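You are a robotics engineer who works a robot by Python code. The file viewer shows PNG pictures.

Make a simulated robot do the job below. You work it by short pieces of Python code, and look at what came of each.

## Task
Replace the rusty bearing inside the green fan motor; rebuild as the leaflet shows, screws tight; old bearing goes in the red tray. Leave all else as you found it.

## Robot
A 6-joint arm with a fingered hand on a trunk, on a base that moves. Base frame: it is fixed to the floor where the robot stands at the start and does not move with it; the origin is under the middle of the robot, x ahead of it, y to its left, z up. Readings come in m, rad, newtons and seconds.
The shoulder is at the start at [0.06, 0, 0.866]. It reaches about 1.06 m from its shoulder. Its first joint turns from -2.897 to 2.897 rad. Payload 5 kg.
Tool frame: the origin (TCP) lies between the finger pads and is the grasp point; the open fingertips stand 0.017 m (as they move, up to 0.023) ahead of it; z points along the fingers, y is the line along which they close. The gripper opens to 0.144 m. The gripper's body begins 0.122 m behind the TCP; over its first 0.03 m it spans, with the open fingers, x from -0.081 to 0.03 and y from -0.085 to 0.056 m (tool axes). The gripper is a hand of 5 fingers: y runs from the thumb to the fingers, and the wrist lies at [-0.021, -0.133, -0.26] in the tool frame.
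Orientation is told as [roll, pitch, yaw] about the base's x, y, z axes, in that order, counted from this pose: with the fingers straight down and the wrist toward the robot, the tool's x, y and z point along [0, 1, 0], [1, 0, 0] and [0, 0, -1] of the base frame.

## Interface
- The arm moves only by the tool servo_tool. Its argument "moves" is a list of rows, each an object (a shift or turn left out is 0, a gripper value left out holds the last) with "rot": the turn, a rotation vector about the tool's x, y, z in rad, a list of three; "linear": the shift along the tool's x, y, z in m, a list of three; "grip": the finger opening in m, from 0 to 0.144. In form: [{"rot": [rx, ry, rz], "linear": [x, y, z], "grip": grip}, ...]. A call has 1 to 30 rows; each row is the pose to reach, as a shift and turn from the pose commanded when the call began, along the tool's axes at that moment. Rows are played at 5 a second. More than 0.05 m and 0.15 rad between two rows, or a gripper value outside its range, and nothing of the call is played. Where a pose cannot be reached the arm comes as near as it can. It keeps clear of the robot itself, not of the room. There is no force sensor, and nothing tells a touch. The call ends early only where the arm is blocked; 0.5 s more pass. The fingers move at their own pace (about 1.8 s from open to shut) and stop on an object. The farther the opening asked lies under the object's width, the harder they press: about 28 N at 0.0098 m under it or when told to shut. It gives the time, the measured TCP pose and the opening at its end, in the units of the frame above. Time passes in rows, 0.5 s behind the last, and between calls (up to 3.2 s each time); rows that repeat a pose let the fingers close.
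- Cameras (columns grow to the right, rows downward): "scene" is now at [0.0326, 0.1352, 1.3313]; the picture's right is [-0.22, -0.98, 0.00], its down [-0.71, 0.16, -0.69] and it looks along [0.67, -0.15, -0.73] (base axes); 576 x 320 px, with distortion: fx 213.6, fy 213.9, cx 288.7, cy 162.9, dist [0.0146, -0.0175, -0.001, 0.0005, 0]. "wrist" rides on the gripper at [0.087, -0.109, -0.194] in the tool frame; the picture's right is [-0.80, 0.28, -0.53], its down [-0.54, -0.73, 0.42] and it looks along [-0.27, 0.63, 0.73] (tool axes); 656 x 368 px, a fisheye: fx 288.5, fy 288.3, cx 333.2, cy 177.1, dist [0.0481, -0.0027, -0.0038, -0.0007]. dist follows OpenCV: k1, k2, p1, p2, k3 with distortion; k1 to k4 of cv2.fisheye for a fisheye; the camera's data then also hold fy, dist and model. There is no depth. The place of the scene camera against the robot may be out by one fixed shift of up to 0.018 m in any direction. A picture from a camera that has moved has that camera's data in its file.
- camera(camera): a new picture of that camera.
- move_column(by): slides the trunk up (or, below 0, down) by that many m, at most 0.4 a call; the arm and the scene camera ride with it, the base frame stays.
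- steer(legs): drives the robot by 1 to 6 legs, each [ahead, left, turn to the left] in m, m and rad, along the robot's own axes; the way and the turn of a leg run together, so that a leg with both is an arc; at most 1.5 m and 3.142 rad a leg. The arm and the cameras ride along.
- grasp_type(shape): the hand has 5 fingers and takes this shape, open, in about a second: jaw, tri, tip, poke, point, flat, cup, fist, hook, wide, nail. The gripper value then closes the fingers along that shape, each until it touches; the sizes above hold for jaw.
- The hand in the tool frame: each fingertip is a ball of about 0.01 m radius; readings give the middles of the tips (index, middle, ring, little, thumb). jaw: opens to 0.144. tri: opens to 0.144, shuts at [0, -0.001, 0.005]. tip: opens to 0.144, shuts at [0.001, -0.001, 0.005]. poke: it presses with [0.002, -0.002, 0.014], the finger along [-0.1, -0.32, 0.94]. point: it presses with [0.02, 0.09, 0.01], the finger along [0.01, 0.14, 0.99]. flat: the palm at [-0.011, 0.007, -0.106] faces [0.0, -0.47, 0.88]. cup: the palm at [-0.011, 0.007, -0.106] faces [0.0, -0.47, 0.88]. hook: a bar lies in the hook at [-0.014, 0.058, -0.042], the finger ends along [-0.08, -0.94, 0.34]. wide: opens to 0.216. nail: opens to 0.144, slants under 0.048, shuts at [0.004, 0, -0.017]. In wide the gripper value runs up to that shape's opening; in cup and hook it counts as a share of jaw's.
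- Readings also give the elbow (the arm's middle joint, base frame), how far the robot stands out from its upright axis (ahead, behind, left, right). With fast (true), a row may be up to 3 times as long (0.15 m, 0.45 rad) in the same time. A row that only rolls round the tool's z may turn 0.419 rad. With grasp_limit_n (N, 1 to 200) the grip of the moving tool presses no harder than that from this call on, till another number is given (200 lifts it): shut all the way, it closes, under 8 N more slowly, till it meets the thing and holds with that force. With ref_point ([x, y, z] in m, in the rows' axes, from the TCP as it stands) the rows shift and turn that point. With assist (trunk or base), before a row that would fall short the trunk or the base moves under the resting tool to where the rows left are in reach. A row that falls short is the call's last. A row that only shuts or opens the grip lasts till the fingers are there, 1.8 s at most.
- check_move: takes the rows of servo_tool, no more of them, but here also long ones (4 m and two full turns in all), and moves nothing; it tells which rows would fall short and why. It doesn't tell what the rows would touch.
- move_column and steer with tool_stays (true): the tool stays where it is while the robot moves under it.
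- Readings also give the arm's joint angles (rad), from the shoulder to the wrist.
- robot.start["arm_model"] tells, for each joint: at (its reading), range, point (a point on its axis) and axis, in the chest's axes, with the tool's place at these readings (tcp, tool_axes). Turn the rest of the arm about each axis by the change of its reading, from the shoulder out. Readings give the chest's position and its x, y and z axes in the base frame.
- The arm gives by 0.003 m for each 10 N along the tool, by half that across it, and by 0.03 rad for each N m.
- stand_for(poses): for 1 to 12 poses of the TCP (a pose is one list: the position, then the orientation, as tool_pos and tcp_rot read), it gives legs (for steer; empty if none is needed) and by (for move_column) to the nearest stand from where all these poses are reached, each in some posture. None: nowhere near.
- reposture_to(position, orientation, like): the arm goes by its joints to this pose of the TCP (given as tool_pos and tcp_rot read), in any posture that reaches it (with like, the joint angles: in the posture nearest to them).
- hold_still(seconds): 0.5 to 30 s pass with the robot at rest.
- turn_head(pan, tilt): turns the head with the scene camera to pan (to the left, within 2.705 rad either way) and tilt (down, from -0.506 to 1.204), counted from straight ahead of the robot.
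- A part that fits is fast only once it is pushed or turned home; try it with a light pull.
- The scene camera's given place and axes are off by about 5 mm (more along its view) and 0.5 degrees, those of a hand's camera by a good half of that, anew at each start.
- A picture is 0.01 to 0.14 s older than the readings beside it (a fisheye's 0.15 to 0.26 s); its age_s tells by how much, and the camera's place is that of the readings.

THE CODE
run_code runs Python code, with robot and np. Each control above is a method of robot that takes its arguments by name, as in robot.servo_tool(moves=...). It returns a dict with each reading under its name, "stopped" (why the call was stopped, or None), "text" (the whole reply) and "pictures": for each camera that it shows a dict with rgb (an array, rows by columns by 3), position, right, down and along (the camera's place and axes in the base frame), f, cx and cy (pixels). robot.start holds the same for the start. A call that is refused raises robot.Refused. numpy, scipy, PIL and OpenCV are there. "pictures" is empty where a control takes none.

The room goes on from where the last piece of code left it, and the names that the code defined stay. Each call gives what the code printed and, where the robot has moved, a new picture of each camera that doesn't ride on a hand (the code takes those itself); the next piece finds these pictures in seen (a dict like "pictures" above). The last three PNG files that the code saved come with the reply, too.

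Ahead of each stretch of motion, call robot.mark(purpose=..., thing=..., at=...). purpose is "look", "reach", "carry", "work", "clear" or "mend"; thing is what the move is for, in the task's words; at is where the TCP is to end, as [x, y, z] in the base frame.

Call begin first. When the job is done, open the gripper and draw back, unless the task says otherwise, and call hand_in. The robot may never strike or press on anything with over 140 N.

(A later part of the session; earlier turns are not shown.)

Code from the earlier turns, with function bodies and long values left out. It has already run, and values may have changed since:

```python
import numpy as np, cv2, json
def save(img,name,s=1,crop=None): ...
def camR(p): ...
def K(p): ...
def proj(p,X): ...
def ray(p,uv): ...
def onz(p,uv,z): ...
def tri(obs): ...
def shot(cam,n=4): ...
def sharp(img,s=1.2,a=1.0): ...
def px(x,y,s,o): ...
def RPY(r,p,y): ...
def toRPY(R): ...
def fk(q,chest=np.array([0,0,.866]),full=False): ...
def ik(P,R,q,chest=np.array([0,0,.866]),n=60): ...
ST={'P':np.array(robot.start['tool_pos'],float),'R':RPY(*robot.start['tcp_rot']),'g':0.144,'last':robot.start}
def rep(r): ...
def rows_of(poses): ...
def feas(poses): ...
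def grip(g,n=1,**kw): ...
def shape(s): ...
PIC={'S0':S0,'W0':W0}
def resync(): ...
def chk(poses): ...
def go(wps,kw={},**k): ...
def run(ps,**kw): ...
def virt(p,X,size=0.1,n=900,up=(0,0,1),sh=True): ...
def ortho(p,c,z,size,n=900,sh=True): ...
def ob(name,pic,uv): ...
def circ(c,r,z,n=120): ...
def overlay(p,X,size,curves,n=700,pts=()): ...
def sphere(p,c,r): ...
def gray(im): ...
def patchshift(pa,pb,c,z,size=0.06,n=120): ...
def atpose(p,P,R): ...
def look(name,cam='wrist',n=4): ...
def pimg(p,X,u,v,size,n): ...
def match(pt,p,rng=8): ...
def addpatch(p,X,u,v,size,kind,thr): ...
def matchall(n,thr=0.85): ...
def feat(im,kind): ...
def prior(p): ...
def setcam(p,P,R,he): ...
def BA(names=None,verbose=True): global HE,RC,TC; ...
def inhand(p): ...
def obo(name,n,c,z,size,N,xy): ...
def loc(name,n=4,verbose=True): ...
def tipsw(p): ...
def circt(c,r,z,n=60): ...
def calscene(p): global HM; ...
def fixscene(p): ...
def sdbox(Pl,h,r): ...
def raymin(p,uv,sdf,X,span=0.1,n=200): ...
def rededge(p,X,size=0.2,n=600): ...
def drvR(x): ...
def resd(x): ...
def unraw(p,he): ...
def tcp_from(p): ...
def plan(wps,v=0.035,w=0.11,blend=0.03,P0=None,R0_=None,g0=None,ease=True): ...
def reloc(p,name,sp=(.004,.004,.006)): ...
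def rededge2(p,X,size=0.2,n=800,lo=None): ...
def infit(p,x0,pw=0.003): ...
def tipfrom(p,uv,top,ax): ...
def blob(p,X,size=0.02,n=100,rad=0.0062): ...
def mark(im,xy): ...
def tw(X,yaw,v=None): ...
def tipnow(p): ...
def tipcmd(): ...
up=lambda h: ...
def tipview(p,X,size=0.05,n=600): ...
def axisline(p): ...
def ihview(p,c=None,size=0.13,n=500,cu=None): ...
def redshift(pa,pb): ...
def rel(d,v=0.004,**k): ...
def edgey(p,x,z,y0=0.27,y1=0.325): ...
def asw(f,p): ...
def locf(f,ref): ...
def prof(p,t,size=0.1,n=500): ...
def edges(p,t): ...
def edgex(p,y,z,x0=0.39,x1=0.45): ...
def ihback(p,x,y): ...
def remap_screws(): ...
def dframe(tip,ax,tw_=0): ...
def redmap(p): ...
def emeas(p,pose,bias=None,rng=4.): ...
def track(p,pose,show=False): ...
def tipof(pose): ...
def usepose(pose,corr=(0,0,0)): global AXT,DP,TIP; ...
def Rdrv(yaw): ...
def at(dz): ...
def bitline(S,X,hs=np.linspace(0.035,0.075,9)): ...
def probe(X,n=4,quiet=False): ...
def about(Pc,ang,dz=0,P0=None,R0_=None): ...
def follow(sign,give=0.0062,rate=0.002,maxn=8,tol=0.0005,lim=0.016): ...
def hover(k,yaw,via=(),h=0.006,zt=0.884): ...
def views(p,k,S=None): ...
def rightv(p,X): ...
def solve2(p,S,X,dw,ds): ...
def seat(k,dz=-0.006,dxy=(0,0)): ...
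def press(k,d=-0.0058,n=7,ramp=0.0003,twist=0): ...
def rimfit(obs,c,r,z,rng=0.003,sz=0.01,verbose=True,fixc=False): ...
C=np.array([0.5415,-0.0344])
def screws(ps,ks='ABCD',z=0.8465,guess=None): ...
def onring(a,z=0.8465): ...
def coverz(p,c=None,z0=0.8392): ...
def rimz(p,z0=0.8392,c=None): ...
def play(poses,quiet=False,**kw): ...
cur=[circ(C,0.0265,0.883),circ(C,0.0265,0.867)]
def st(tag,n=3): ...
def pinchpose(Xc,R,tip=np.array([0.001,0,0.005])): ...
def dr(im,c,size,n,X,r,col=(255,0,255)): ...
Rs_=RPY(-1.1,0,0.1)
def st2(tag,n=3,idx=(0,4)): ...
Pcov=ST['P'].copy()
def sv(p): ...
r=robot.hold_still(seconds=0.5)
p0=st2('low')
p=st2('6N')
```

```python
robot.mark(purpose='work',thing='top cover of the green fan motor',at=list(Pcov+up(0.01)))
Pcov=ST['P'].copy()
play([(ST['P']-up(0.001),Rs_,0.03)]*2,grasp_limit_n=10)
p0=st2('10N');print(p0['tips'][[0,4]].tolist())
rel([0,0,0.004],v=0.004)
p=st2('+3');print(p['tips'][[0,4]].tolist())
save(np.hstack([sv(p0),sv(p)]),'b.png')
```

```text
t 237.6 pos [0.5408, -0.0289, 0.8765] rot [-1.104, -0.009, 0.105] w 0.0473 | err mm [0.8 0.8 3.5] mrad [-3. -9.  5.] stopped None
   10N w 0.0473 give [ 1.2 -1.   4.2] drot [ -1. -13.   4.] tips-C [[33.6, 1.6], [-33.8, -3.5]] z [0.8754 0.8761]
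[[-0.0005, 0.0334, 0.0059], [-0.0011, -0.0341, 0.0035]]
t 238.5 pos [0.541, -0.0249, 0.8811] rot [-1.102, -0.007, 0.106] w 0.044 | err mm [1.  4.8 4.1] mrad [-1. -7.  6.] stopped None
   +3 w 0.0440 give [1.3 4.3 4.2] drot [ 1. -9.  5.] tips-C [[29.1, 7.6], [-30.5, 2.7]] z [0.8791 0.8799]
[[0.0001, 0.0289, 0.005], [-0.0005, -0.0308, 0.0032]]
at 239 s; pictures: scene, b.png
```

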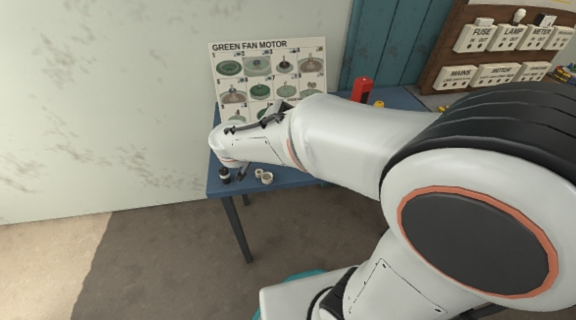

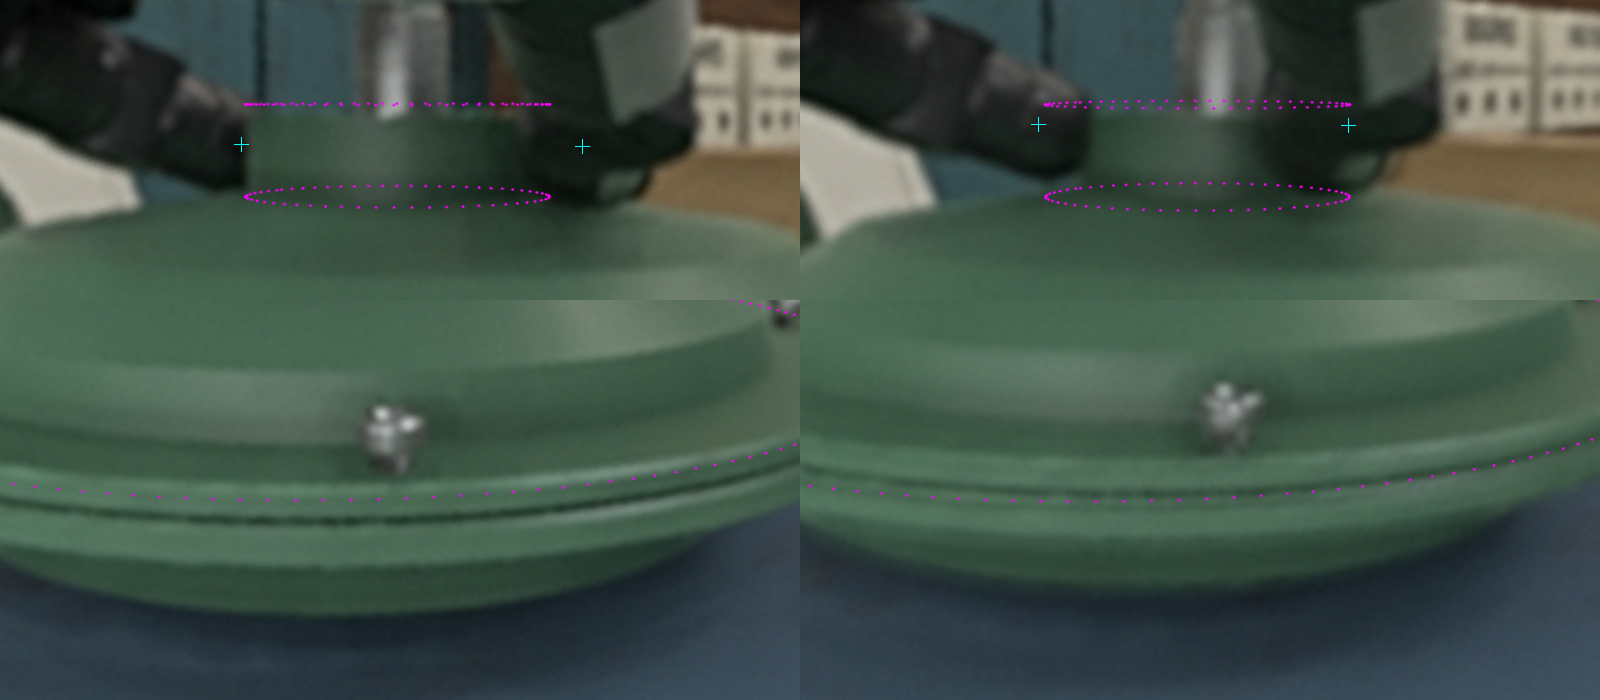

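```python
p=loc('W81',6);print(p['tips'][[0,4]].tolist())
save(p['rgb'],'a.png',2)
save(overlay(p,[0.541,-0.0344,0.86],0.28,cur+[circ(C,0.1074,0.8392,300)],n=1100),'b.png')
```

```text
W81 13 pose [ 0.5413 -0.0257  0.881 ] [-1.1003 -0.0078  0.104 ] vs cmd [1.3 4.  4.1] [ 0.5 -7.8  4. ]
[[0.0001, 0.0289, 0.005], [-0.0005, -0.0308, 0.0032]]
at 239 s; pictures: a.png, b.png
```

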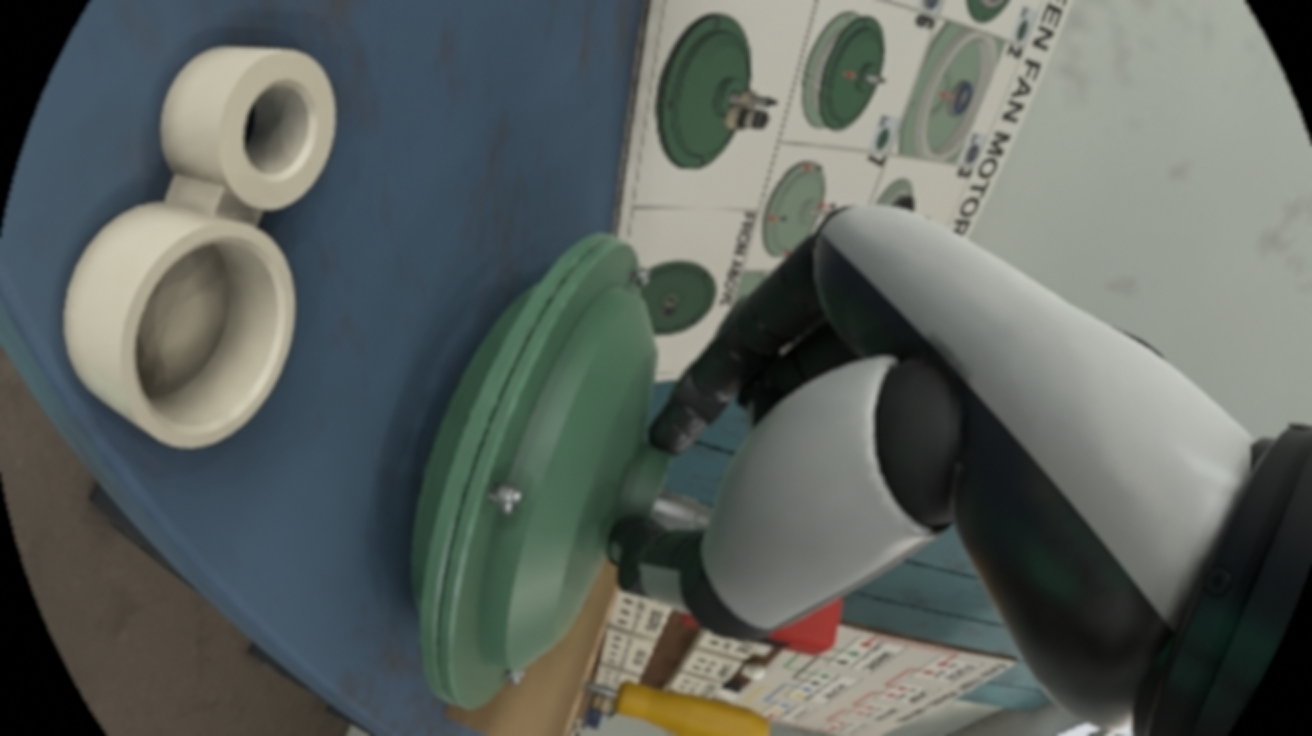

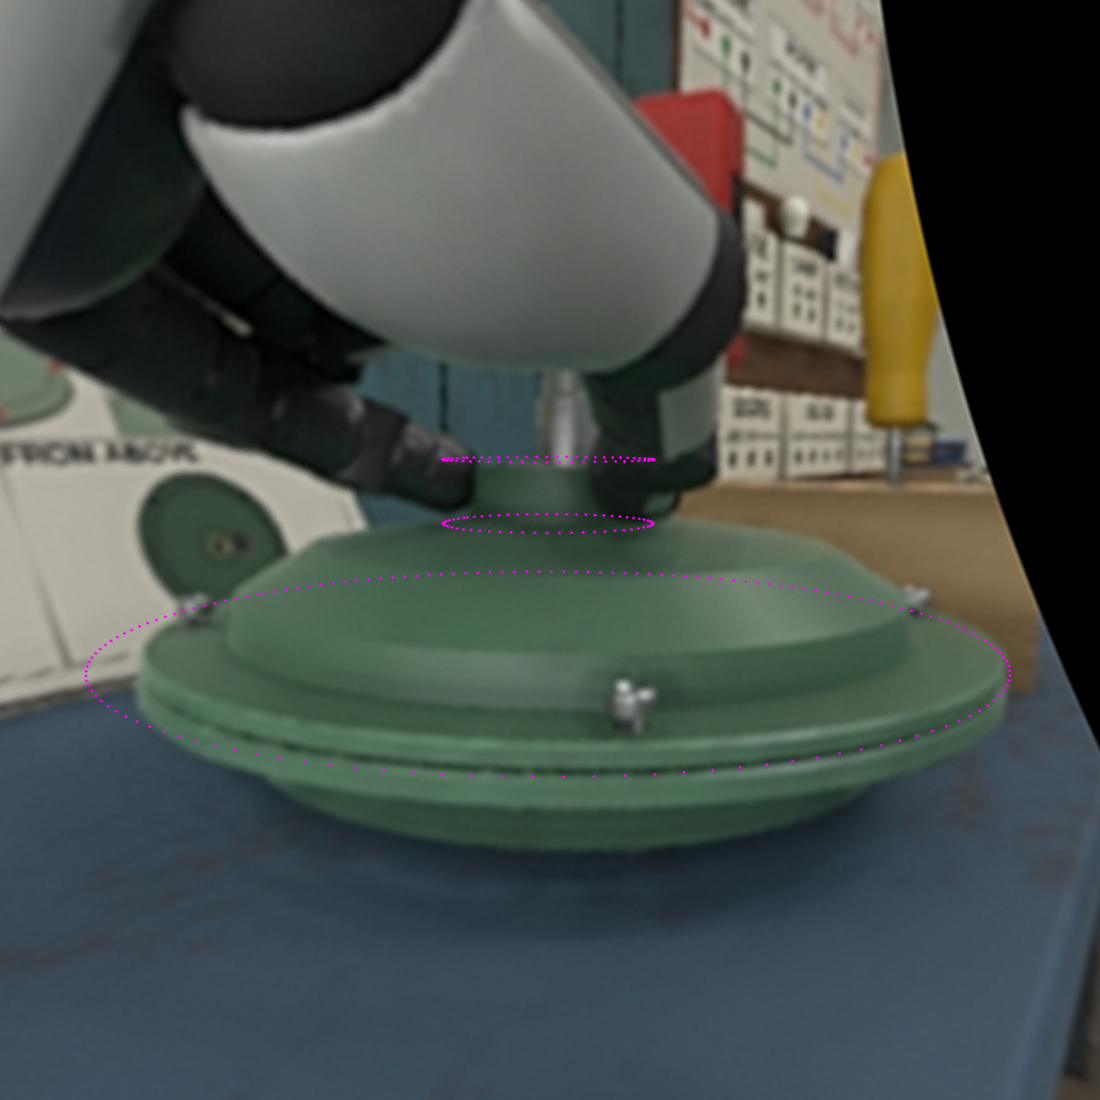

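```python
print(ST['last']['text'])
x=rimfit([(p,-80,80)],np.array([0.543,-0.048]),0.1074,0.8392,rng=0.004,sz=1e-5)
save(overlay(p,[0.543,-0.048,0.86],0.28,[circ([0.543,-0.048],0.1074,0.8392,300),circ([0.543,-0.048],0.0265,0.8817),circ([0.543,-0.048],0.0075,0.895)],n=1100),'b.png')
im=virt(p,[0.541,-0.0,0.92],0.2,1000)[0];im=(255*(im/255.)**0.5).astype(np.uint8);save(im,'a.png')
```

```text
t: 238.5
tool_pos: [0.541, -0.0249, 0.8811]
tcp_rot: [-1.102, -0.007, 0.106]
gripper_width: 0.044
shape: tip
fingertips: [[0.0001, 0.0289, 0.005], [-0.0117, -0.0026, -0.0834], [-0.0355, -0.0061, -0.0934], [-0.0534, -0.008, -0.1006], [-0.0005, -0.0308, 0.0032]]
joint angles: [-0.508, -0.077, 0.0, 2.26, -1.794, 1.323, 0.454]
elbow: [0.0679, 0.006, 1.2219]
joints allow a turn about the tool's z of: [1.745, -2.443]
trunk travel left (down, up): [-0.275, 0.315]
robot x, y, heading: [0.0023, 0.0027, -0.002]
stands out: [0.602, 0.319, 0.319, 0.319]
chest position: [-0.0001, 0.0015, 0.8661]
chest axes: [[1.0, 0.0006, 0.0], [-0.0006, 1.0, -0.0014], [0.0, 0.0014, 1.0]]
head pan, tilt: [-0.22, 0.813]
circle [ 0.5412 -0.045   0.1053  0.8392] 21 0.66
at 239 s; pictures: b.png, a.png
```

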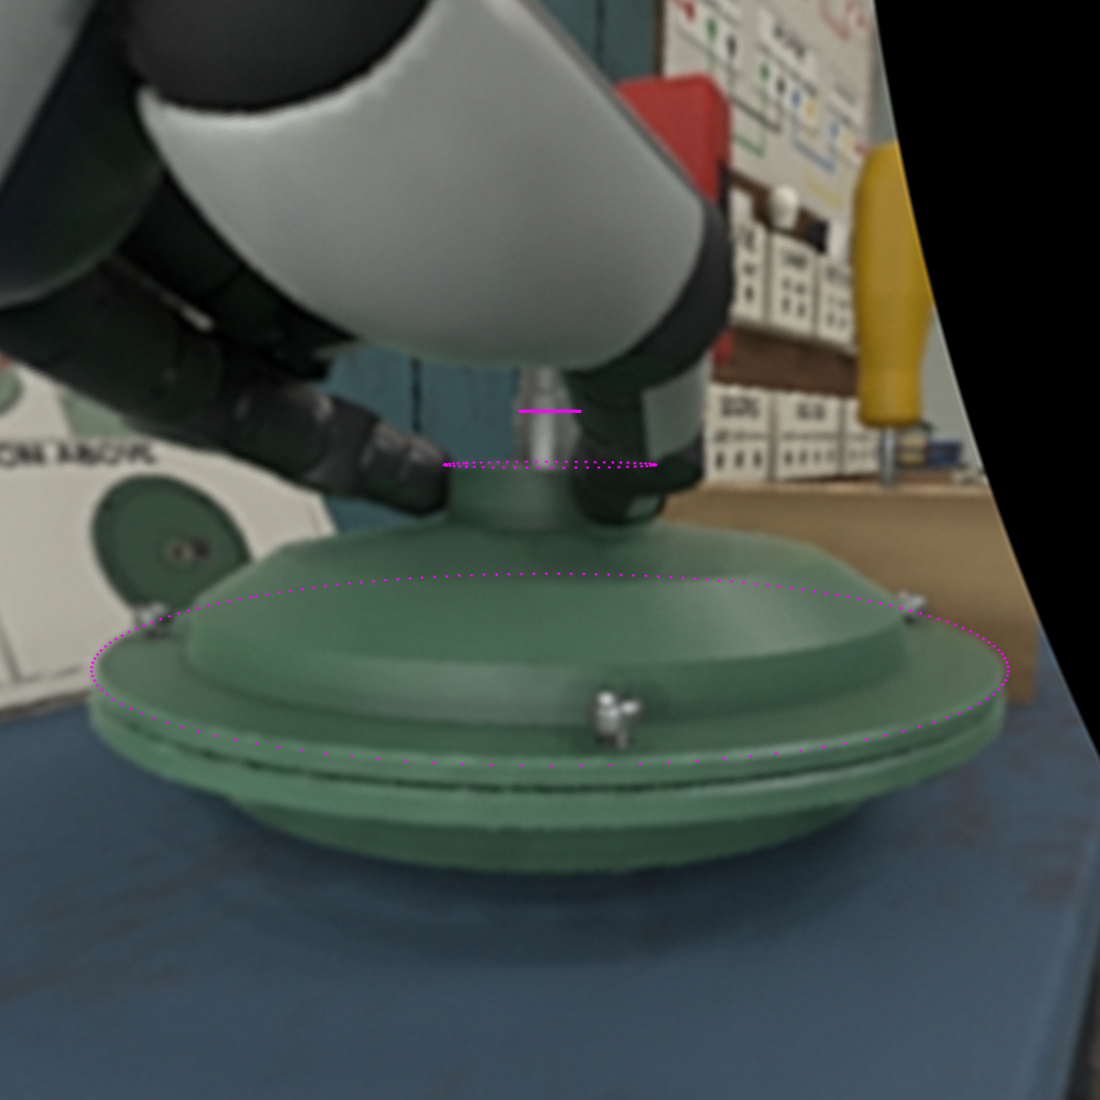

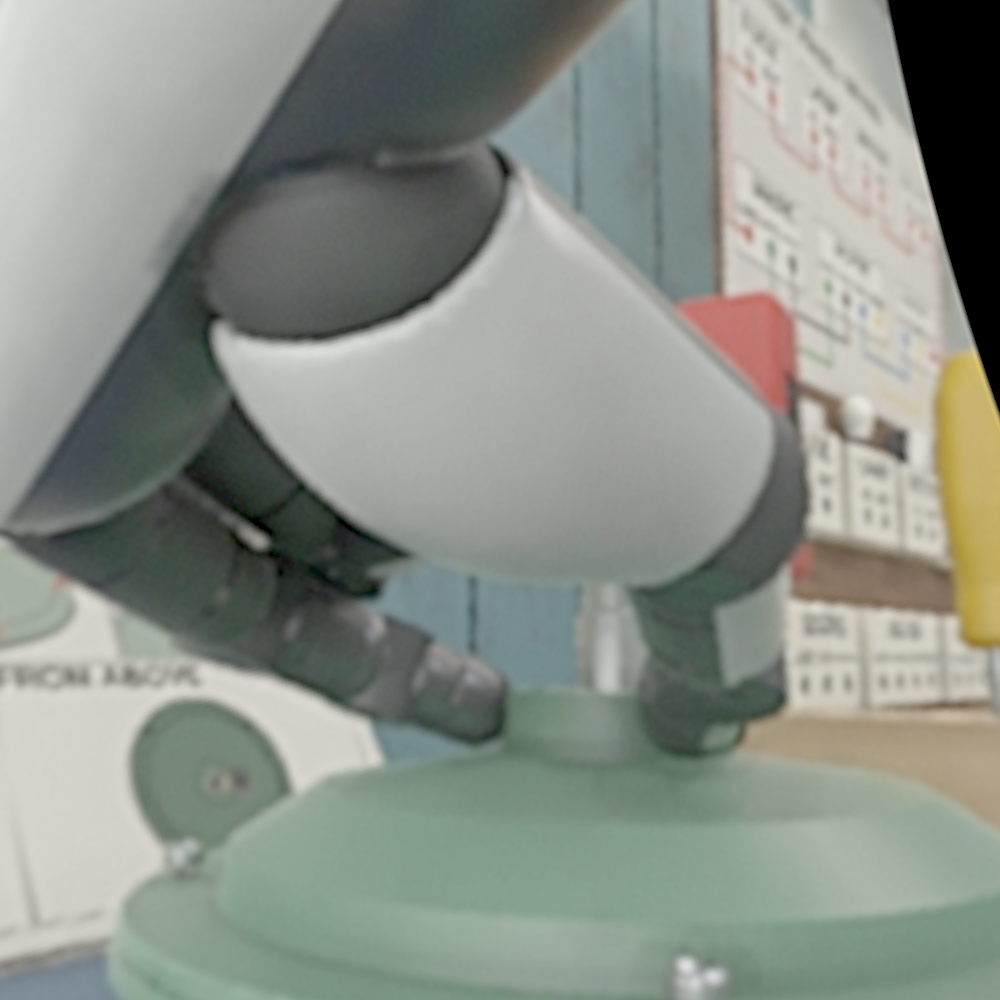

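```python
C0=C.copy();C=np.array([0.5425,-0.0478])
cur=[circ(C,0.0265,0.8817),circ(C,0.0265,0.867)]
def sv(p): return np.vstack([overlay(p,[C[0],C[1],0.875],0.14,cur,n=800,pts=tipsw(p)[[0,4]])[250:550],overlay(p,[C[0]-0.061,C[1]+0.084,0.838],0.10,[circ(C,0.1074,0.8392,400)],n=800)[200:600]])
fw=np.array([np.sin(0.1),-np.cos(0.1),0])
Pn=Pcov+np.r_[C-C0,0]+fw*0.003
robot.mark(purpose='mend',thing='top cover of the green fan motor',at=list(Pn))
grip(0.06,grasp_limit_n=6,quiet=True)
go([(Pn+up(0.001),)],v=0.008)
p=st2('open',4);print(p['tips'][[0,4]].tolist())
x=rimfit([(p,-80,80)],C,0.1074,0.8392,rng=0.003,sz=1e-5)
save(overlay(p,[C[0],C[1],0.86],0.28,cur+[circ(C,0.1074,0.8392,300)],n=1100,pts=tipsw(p)[[0,4]]),'b.png')
```

```text
t 241.2 pos [0.5416, -0.0457, 0.8769] rot [-1.101, -0.004, 0.103] w 0.0612 | err mm [0.3 0.4 1.9] mrad [-1. -4.  3.] stopped None
   open w 0.0612 give [ 1.  -0.4  2.4] drot [ 0. -5.  3.] tips-C [[39.8, 1.1], [-41.9, -6.9]] z [0.8752 0.8751]
[[0.0001, 0.0398, 0.005], [0.0, -0.0423, 0.0044]]
circle [ 0.5402 -0.0444  0.1069  0.8392] 18 0.8
at 241 s; pictures: scene, b.png
```

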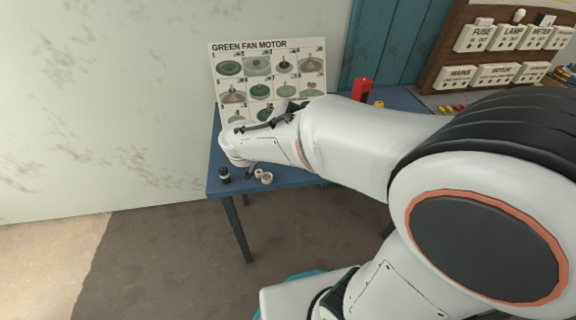

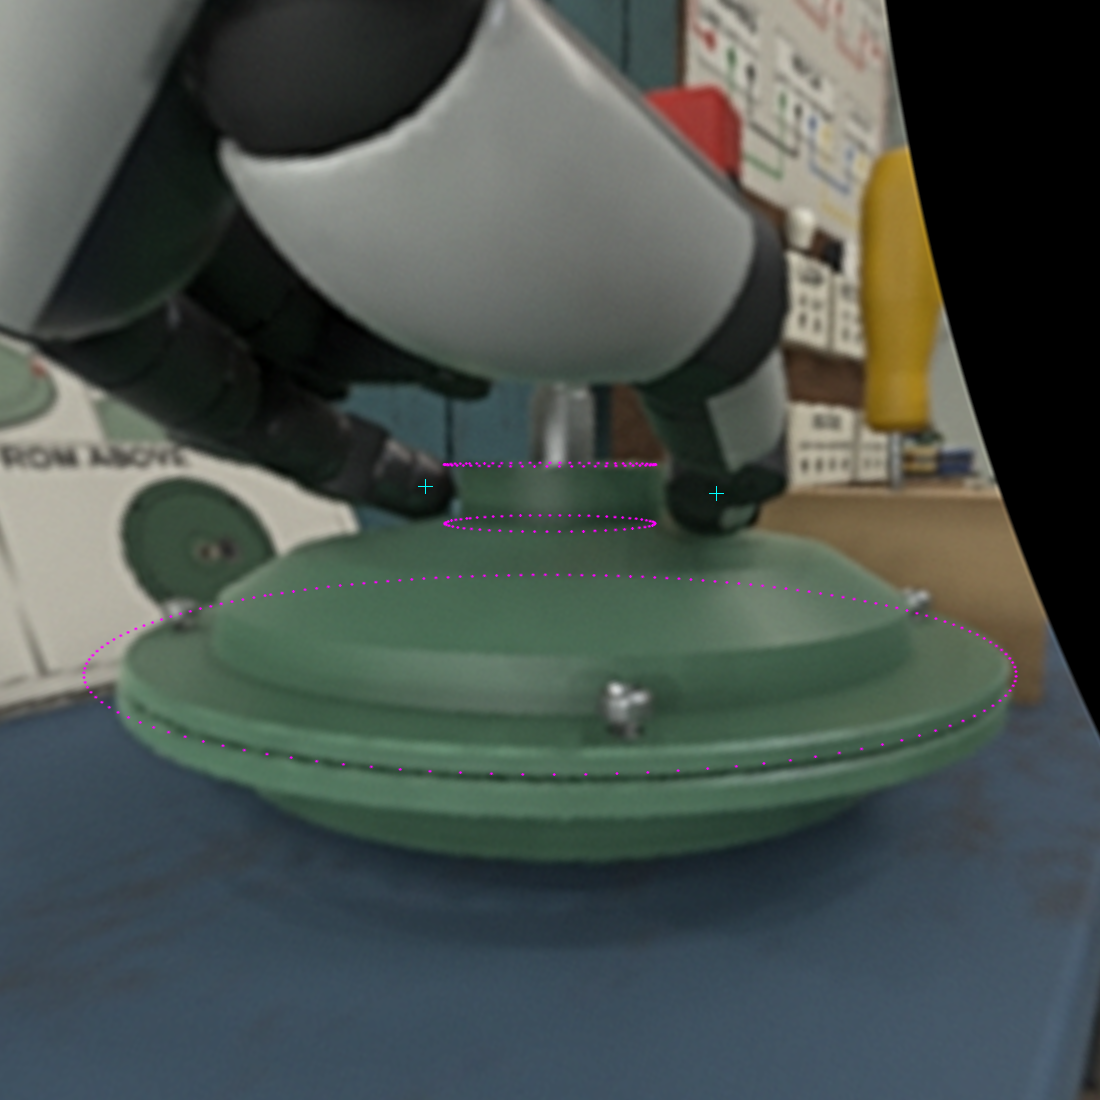

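```python
p1=loc('W82',6)
r=robot.hold_still(seconds=1.5);ST['last']=r;rep(r);print(r['fingertips'],r['chest position'])
p2=loc('W83',6)
d=np.abs(p1['rgb'].astype(float)-p2['rgb']).mean(2);print(d.max())
Cn=np.array([0.5445,-0.0573])
save(overlay(p2,[Cn[0],Cn[1],0.86],0.30,[circ(Cn,0.0265,0.8817),circ(Cn,0.0265,0.867),circ(Cn,0.1074,0.8392,300)],n=1100,pts=tipsw(p2)[[0,4]]),'b.png')
save(p2['rgb'],'a.png',2)
```

```text
W82 12 pose [ 0.5421 -0.0463  0.8775] [-1.1002 -0.0047  0.1028] vs cmd [ 0.8 -0.2  2.5] [ 0.3 -4.6  2.8]
t 242.7 pos [0.5413, -0.046, 0.8778] rot [-1.101, -0.003, 0.103] w 0.0603 | err mm [0.  0.1 2.8] mrad [-1. -3.  3.] stopped None
[[0.0001, 0.0398, 0.005], [-0.0124, -0.0048, -0.0676], [-0.0352, -0.0096, -0.0792], [-0.0512, -0.012, -0.0887], [0.0, -0.0422, 0.0032]] [0.0, 0.0005, 0.8661]
W83 11 pose [ 0.5421 -0.0469  0.8775] [-1.1013 -0.0041  0.1029] vs cmd [ 0.8 -0.8  2.6] [-0.8 -4.3  2.9]
109.66666666666667
at 243 s; pictures: scene, b.png, a.png
```

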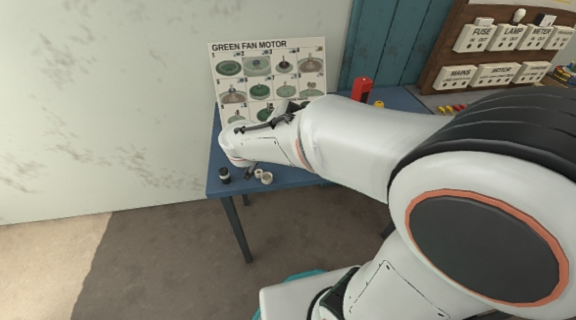

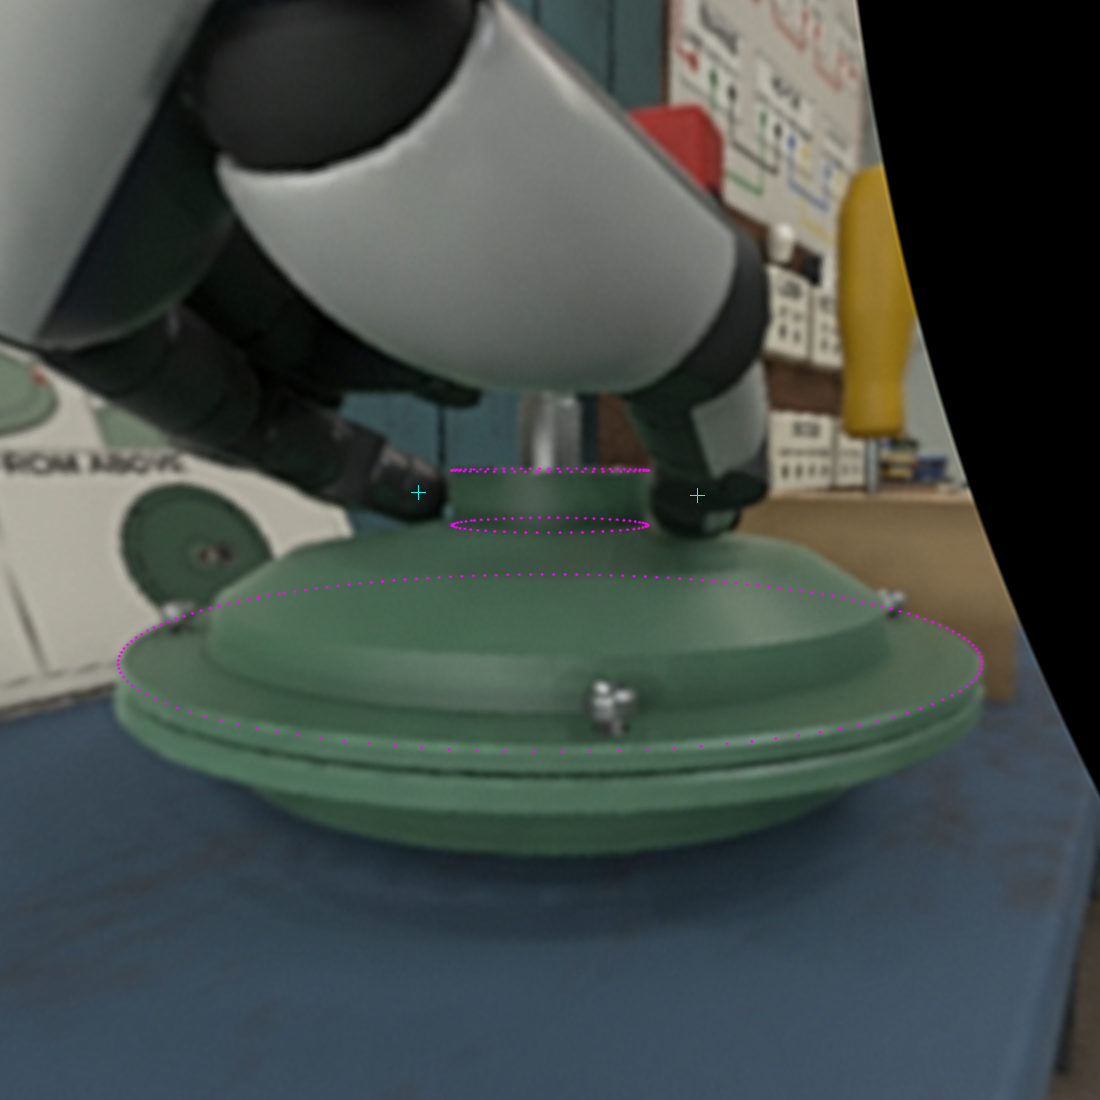

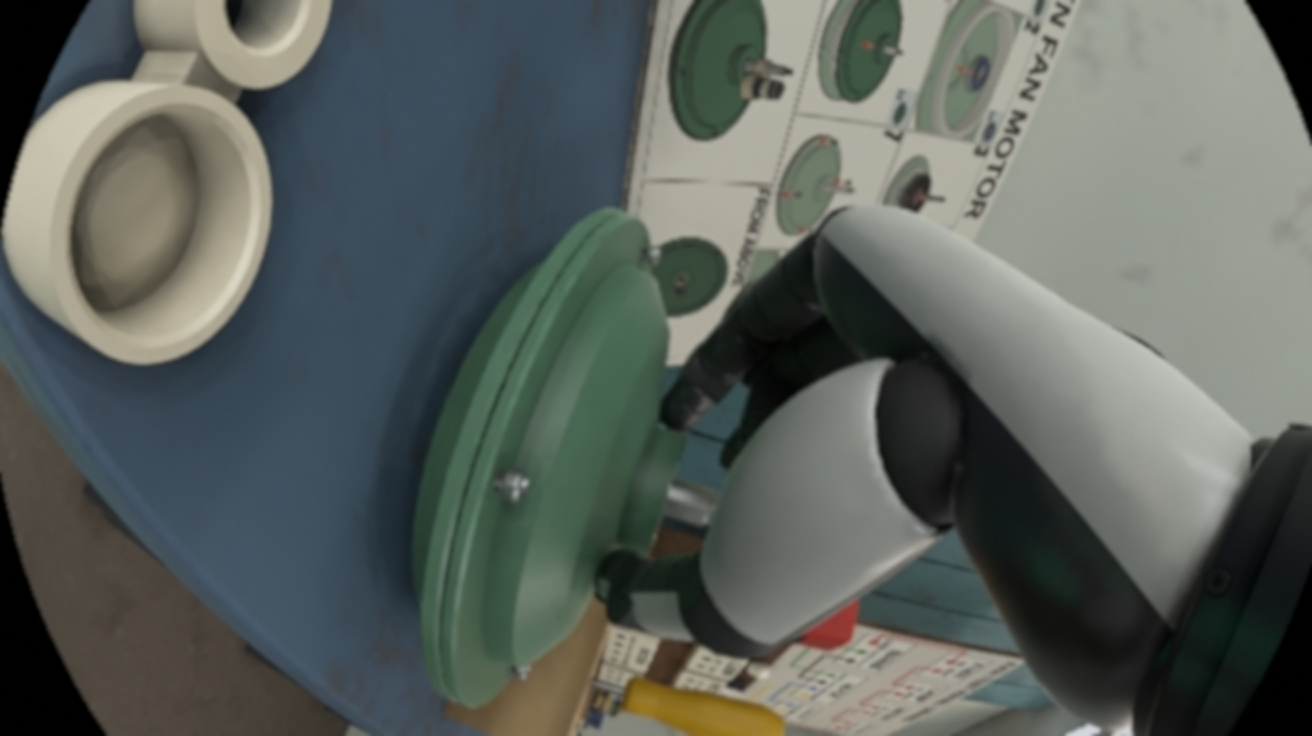

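```python
save(np.clip(d*4,0,255).astype(np.uint8),'a.png',2)
ims=[]
for q in (p1,p2):
    ims.append(np.hstack([virt(q,np.r_[Cn+0.0972*np.array([np.cos(a),np.sin(a)]),0.843],0.04,400)[0] for a in np.radians([34.7,124.7,214.7])]))
save(np.vstack(ims),'b.png')
```

```text
at 243 s; pictures: a.png, b.png
```

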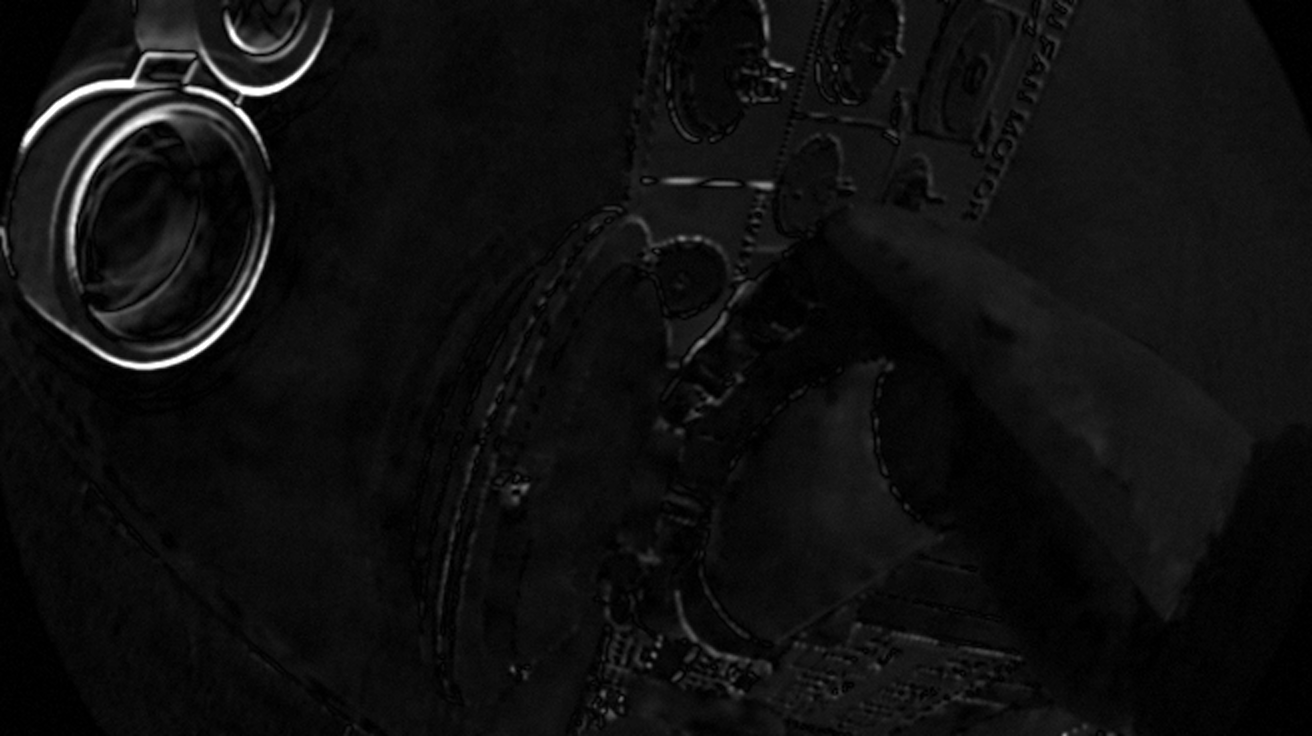

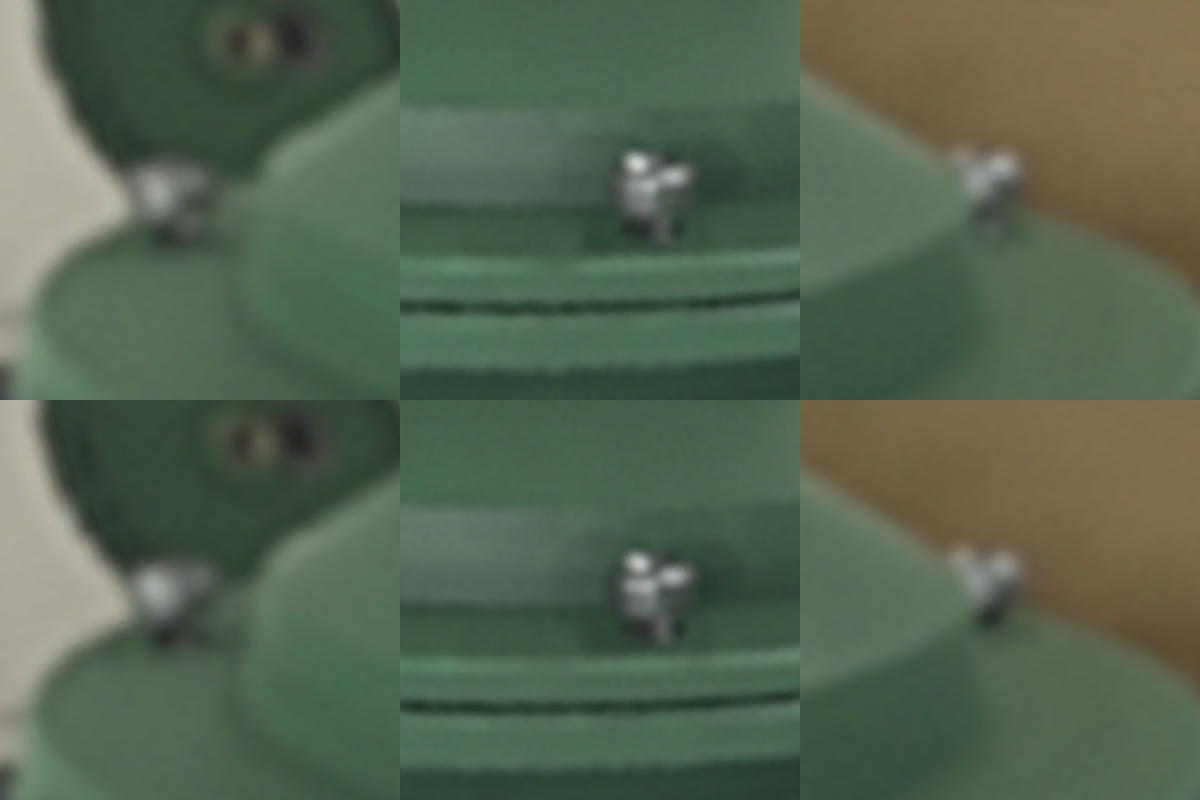

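```python
C=np.array([0.544,-0.0568]);cur=[circ(C,0.0265,0.8817),circ(C,0.0265,0.867)]
mid=tipsw(p2)[[0,4]].mean(0);print(mid)
Pn=ST['P']+np.r_[C+fw[:2]*0.003-mid[:2],0]
robot.mark(purpose='mend',thing='top cover of the green fan motor',at=list(Pn))
go([(ST['P']+up(0.003)+fw*0.002,),(Pn+up(0.003),),(Pn+up(0.0002),)],v=0.005,blend=0.002)
p0=st2('open',4);print(p0['tips'][[0,4]].tolist())
grip(0.04,grasp_limit_n=6)
p=st2('6N');print(p['tips'][[0,4]].tolist())
r=robot.hold_still(seconds=1.0);ST['last']=r;rep(r)
p=st2('6N+1s');print(p['tips'][[0,4]].tolist())
save(np.hstack([sv(p0),sv(p)]),'b.png')
```

```text
[ 0.5412 -0.0506  0.8756]
t 244.2 pos [0.5447, -0.0557, 0.8776] rot [-1.101, 0.001, 0.102] w 0.0586 | err mm [ 0.3 -0.5  2.4] mrad [-1.  1.  2.] stopped None
   open w 0.0586 give [ 0.8 -0.7  2.6] drot [-1. -1. -0.] tips-C [[41.2, 0.5], [-39.8, -7.5]] z [0.8755 0.8751]
[[0.0001, 0.0398, 0.005], [0.0004, -0.0416, 0.005]]
t 244.9 pos [0.5448, -0.0557, 0.8777] rot [-1.101, 0.0, 0.104] w 0.0499 | err mm [ 0.4 -0.5  2.5] mrad [-1. -0.  4.] stopped None
   6N w 0.0499 give [ 0.7 -0.9  2.7] drot [-0. -2.  1.] tips-C [[35.3, -1.6], [-36.2, -6.7]] z [0.8749 0.8766]
[[0.0001, 0.0338, 0.0065], [-0.0006, -0.0378, 0.0037]]
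t 245.9 pos [0.5447, -0.0559, 0.8777] rot [-1.102, 0.0, 0.101] w 0.0481 | err mm [ 0.3 -0.7  2.5] mrad [-2. -0.  1.] stopped None
   6N+1s w 0.0481 give [ 0.4 -0.9  2.8] drot [-1. -2. -0.] tips-C [[35.0, -1.8], [-34.6, -6.5]] z [0.8756 0.8779]
[[-0.0005, 0.0339, 0.0063], [-0.0016, -0.0358, 0.0032]]
at 246 s; pictures: scene, b.png
```

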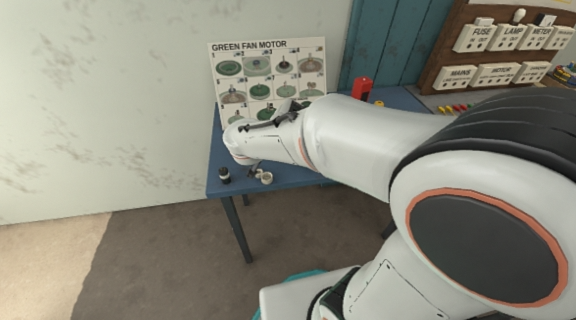

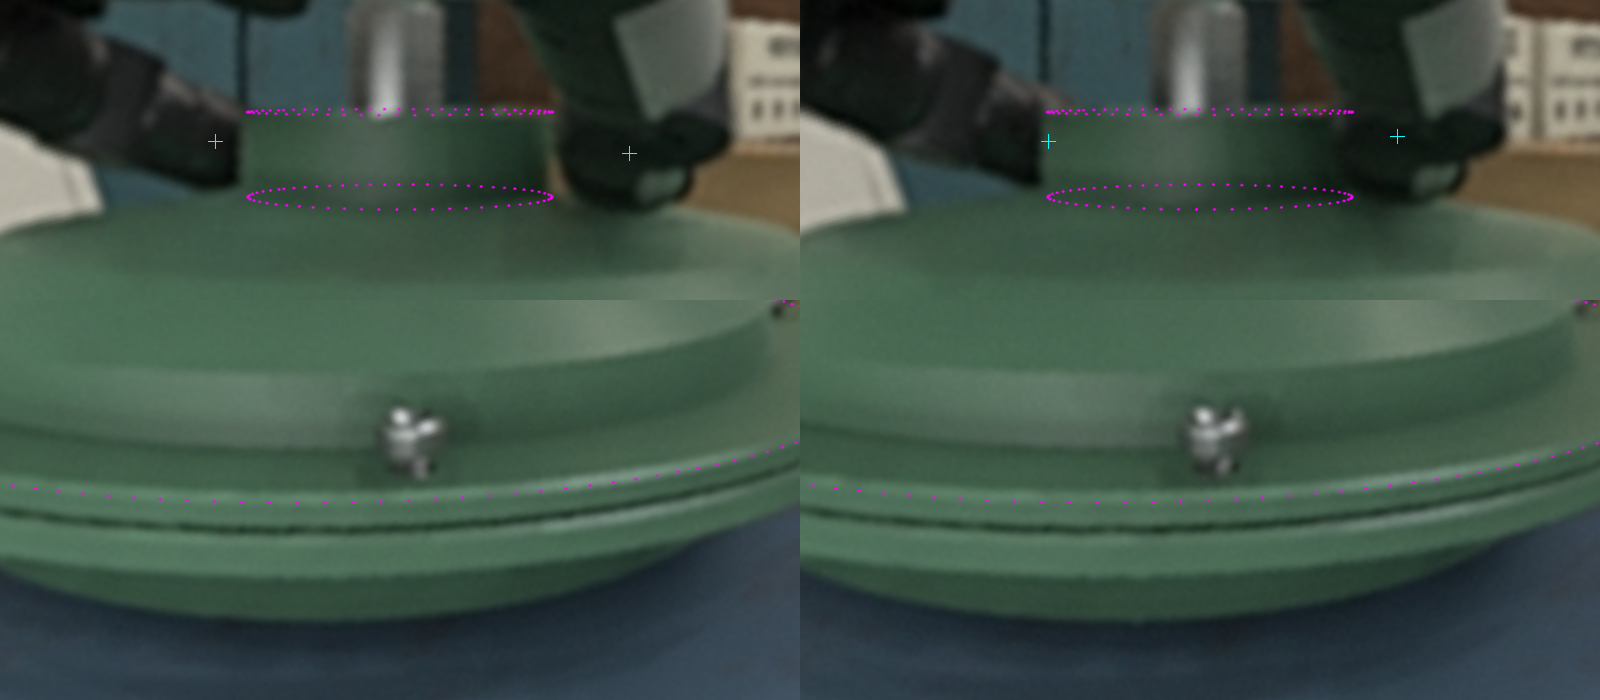

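```python
Pcov=ST['P'].copy();print(Pcov)
robot.mark(purpose='work',thing='top cover of the green fan motor',at=list(Pcov+up(0.01)))
p0=p
rel([0,0,0.004],v=0.004)
p=st2('+4');print(p['tips'][[0,4]].tolist())
save(np.hstack([sv(p0),sv(p)]),'b.png')
```

```text
[ 0.5444 -0.0552  0.8752]
t 246.7 pos [0.544, -0.0554, 0.8812] rot [-1.102, 0.0, 0.103] w 0.0461 | err mm [-0.4 -0.2  2. ] mrad [-2. -0.  3.] stopped None
   +4 w 0.0461 give [-0.2 -0.3  2.8] drot [-1. -2.  2.] tips-C [[30.8, 0.1], [-32.4, -5.8]] z [0.8796 0.8805]
[[0.0002, 0.0304, 0.0049], [-0.0004, -0.0331, 0.004]]
at 247 s; pictures: scene, b.png
```

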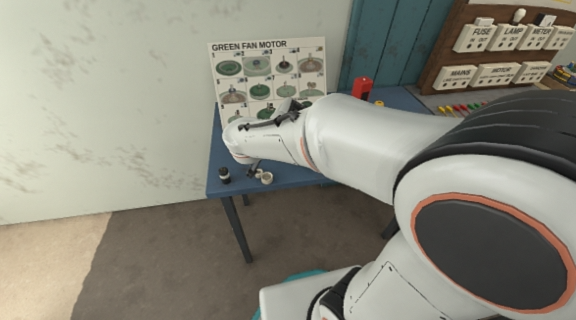

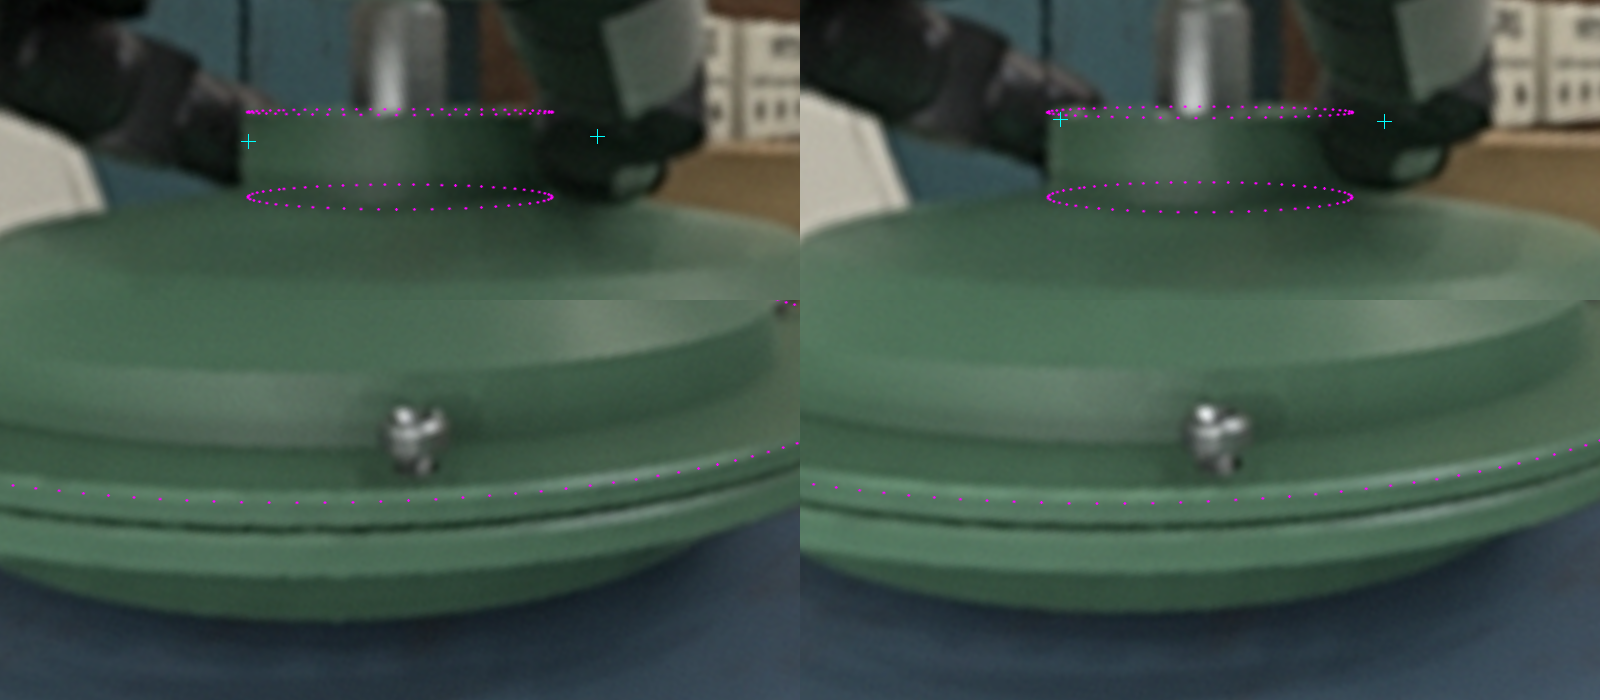

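```python
robot.mark(purpose='mend',thing='top cover of the green fan motor',at=list(Pcov))
shape('nail')
Pn=pinchpose(np.r_[C+fw[:2]*0.002,0.8775],Rs_,np.array([0.0006,0,-0.010]))-np.array([0.0004,-0.0006,0.0026]);print(Pn,ST['P'])
go([(Pn+up(0.004),Rs_,0.075),(Pn+up(0.002),Rs_,0.06)],v=0.004,kw=dict(grasp_limit_n=30))
r=robot.hold_still(seconds=0.5);ST['last']=r
p=st2('open',4);print(p['tips'][[0,4]].tolist())
save(overlay(p,[C[0],C[1],0.87],0.2,cur+[circ(C,0.1074,0.8392,300)],n=1100,pts=tipsw(p)[[0,4]]),'b.png')
```

```text
t 247.9 pos [0.5431, -0.0576, 0.8805] rot [-1.102, -0.001, 0.102] w 0.1343 | err mm [-1.3 -2.4  1.3] mrad [-2. -1.  2.] stopped None
[[-0.0005, 0.0749, 0.0059], [-0.013, -0.0058, -0.0681], [-0.0364, -0.0089, -0.0806], [-0.0502, -0.0109, -0.0901], [0.0001, -0.0804, 0.0033]]
[ 0.5447 -0.0673  0.8709] [ 0.5444 -0.0552  0.8792]
t 250.5 pos [0.5444, -0.0688, 0.8757] rot [-1.103, 0.002, 0.103] w 0.0623 | err mm [-0.3 -1.5  2.8] mrad [-3.  2.  3.] stopped None
   open w 0.0592 give [ 1.  -1.7  2.6] drot [-2. -0.  1.] tips-C [[36.0, -1.1], [-36.6, -13.0]] z [0.8785 0.8787]
[[0.0007, 0.0352, -0.0082], [-0.0015, -0.0382, -0.0042]]
at 251 s; pictures: scene, b.png
```

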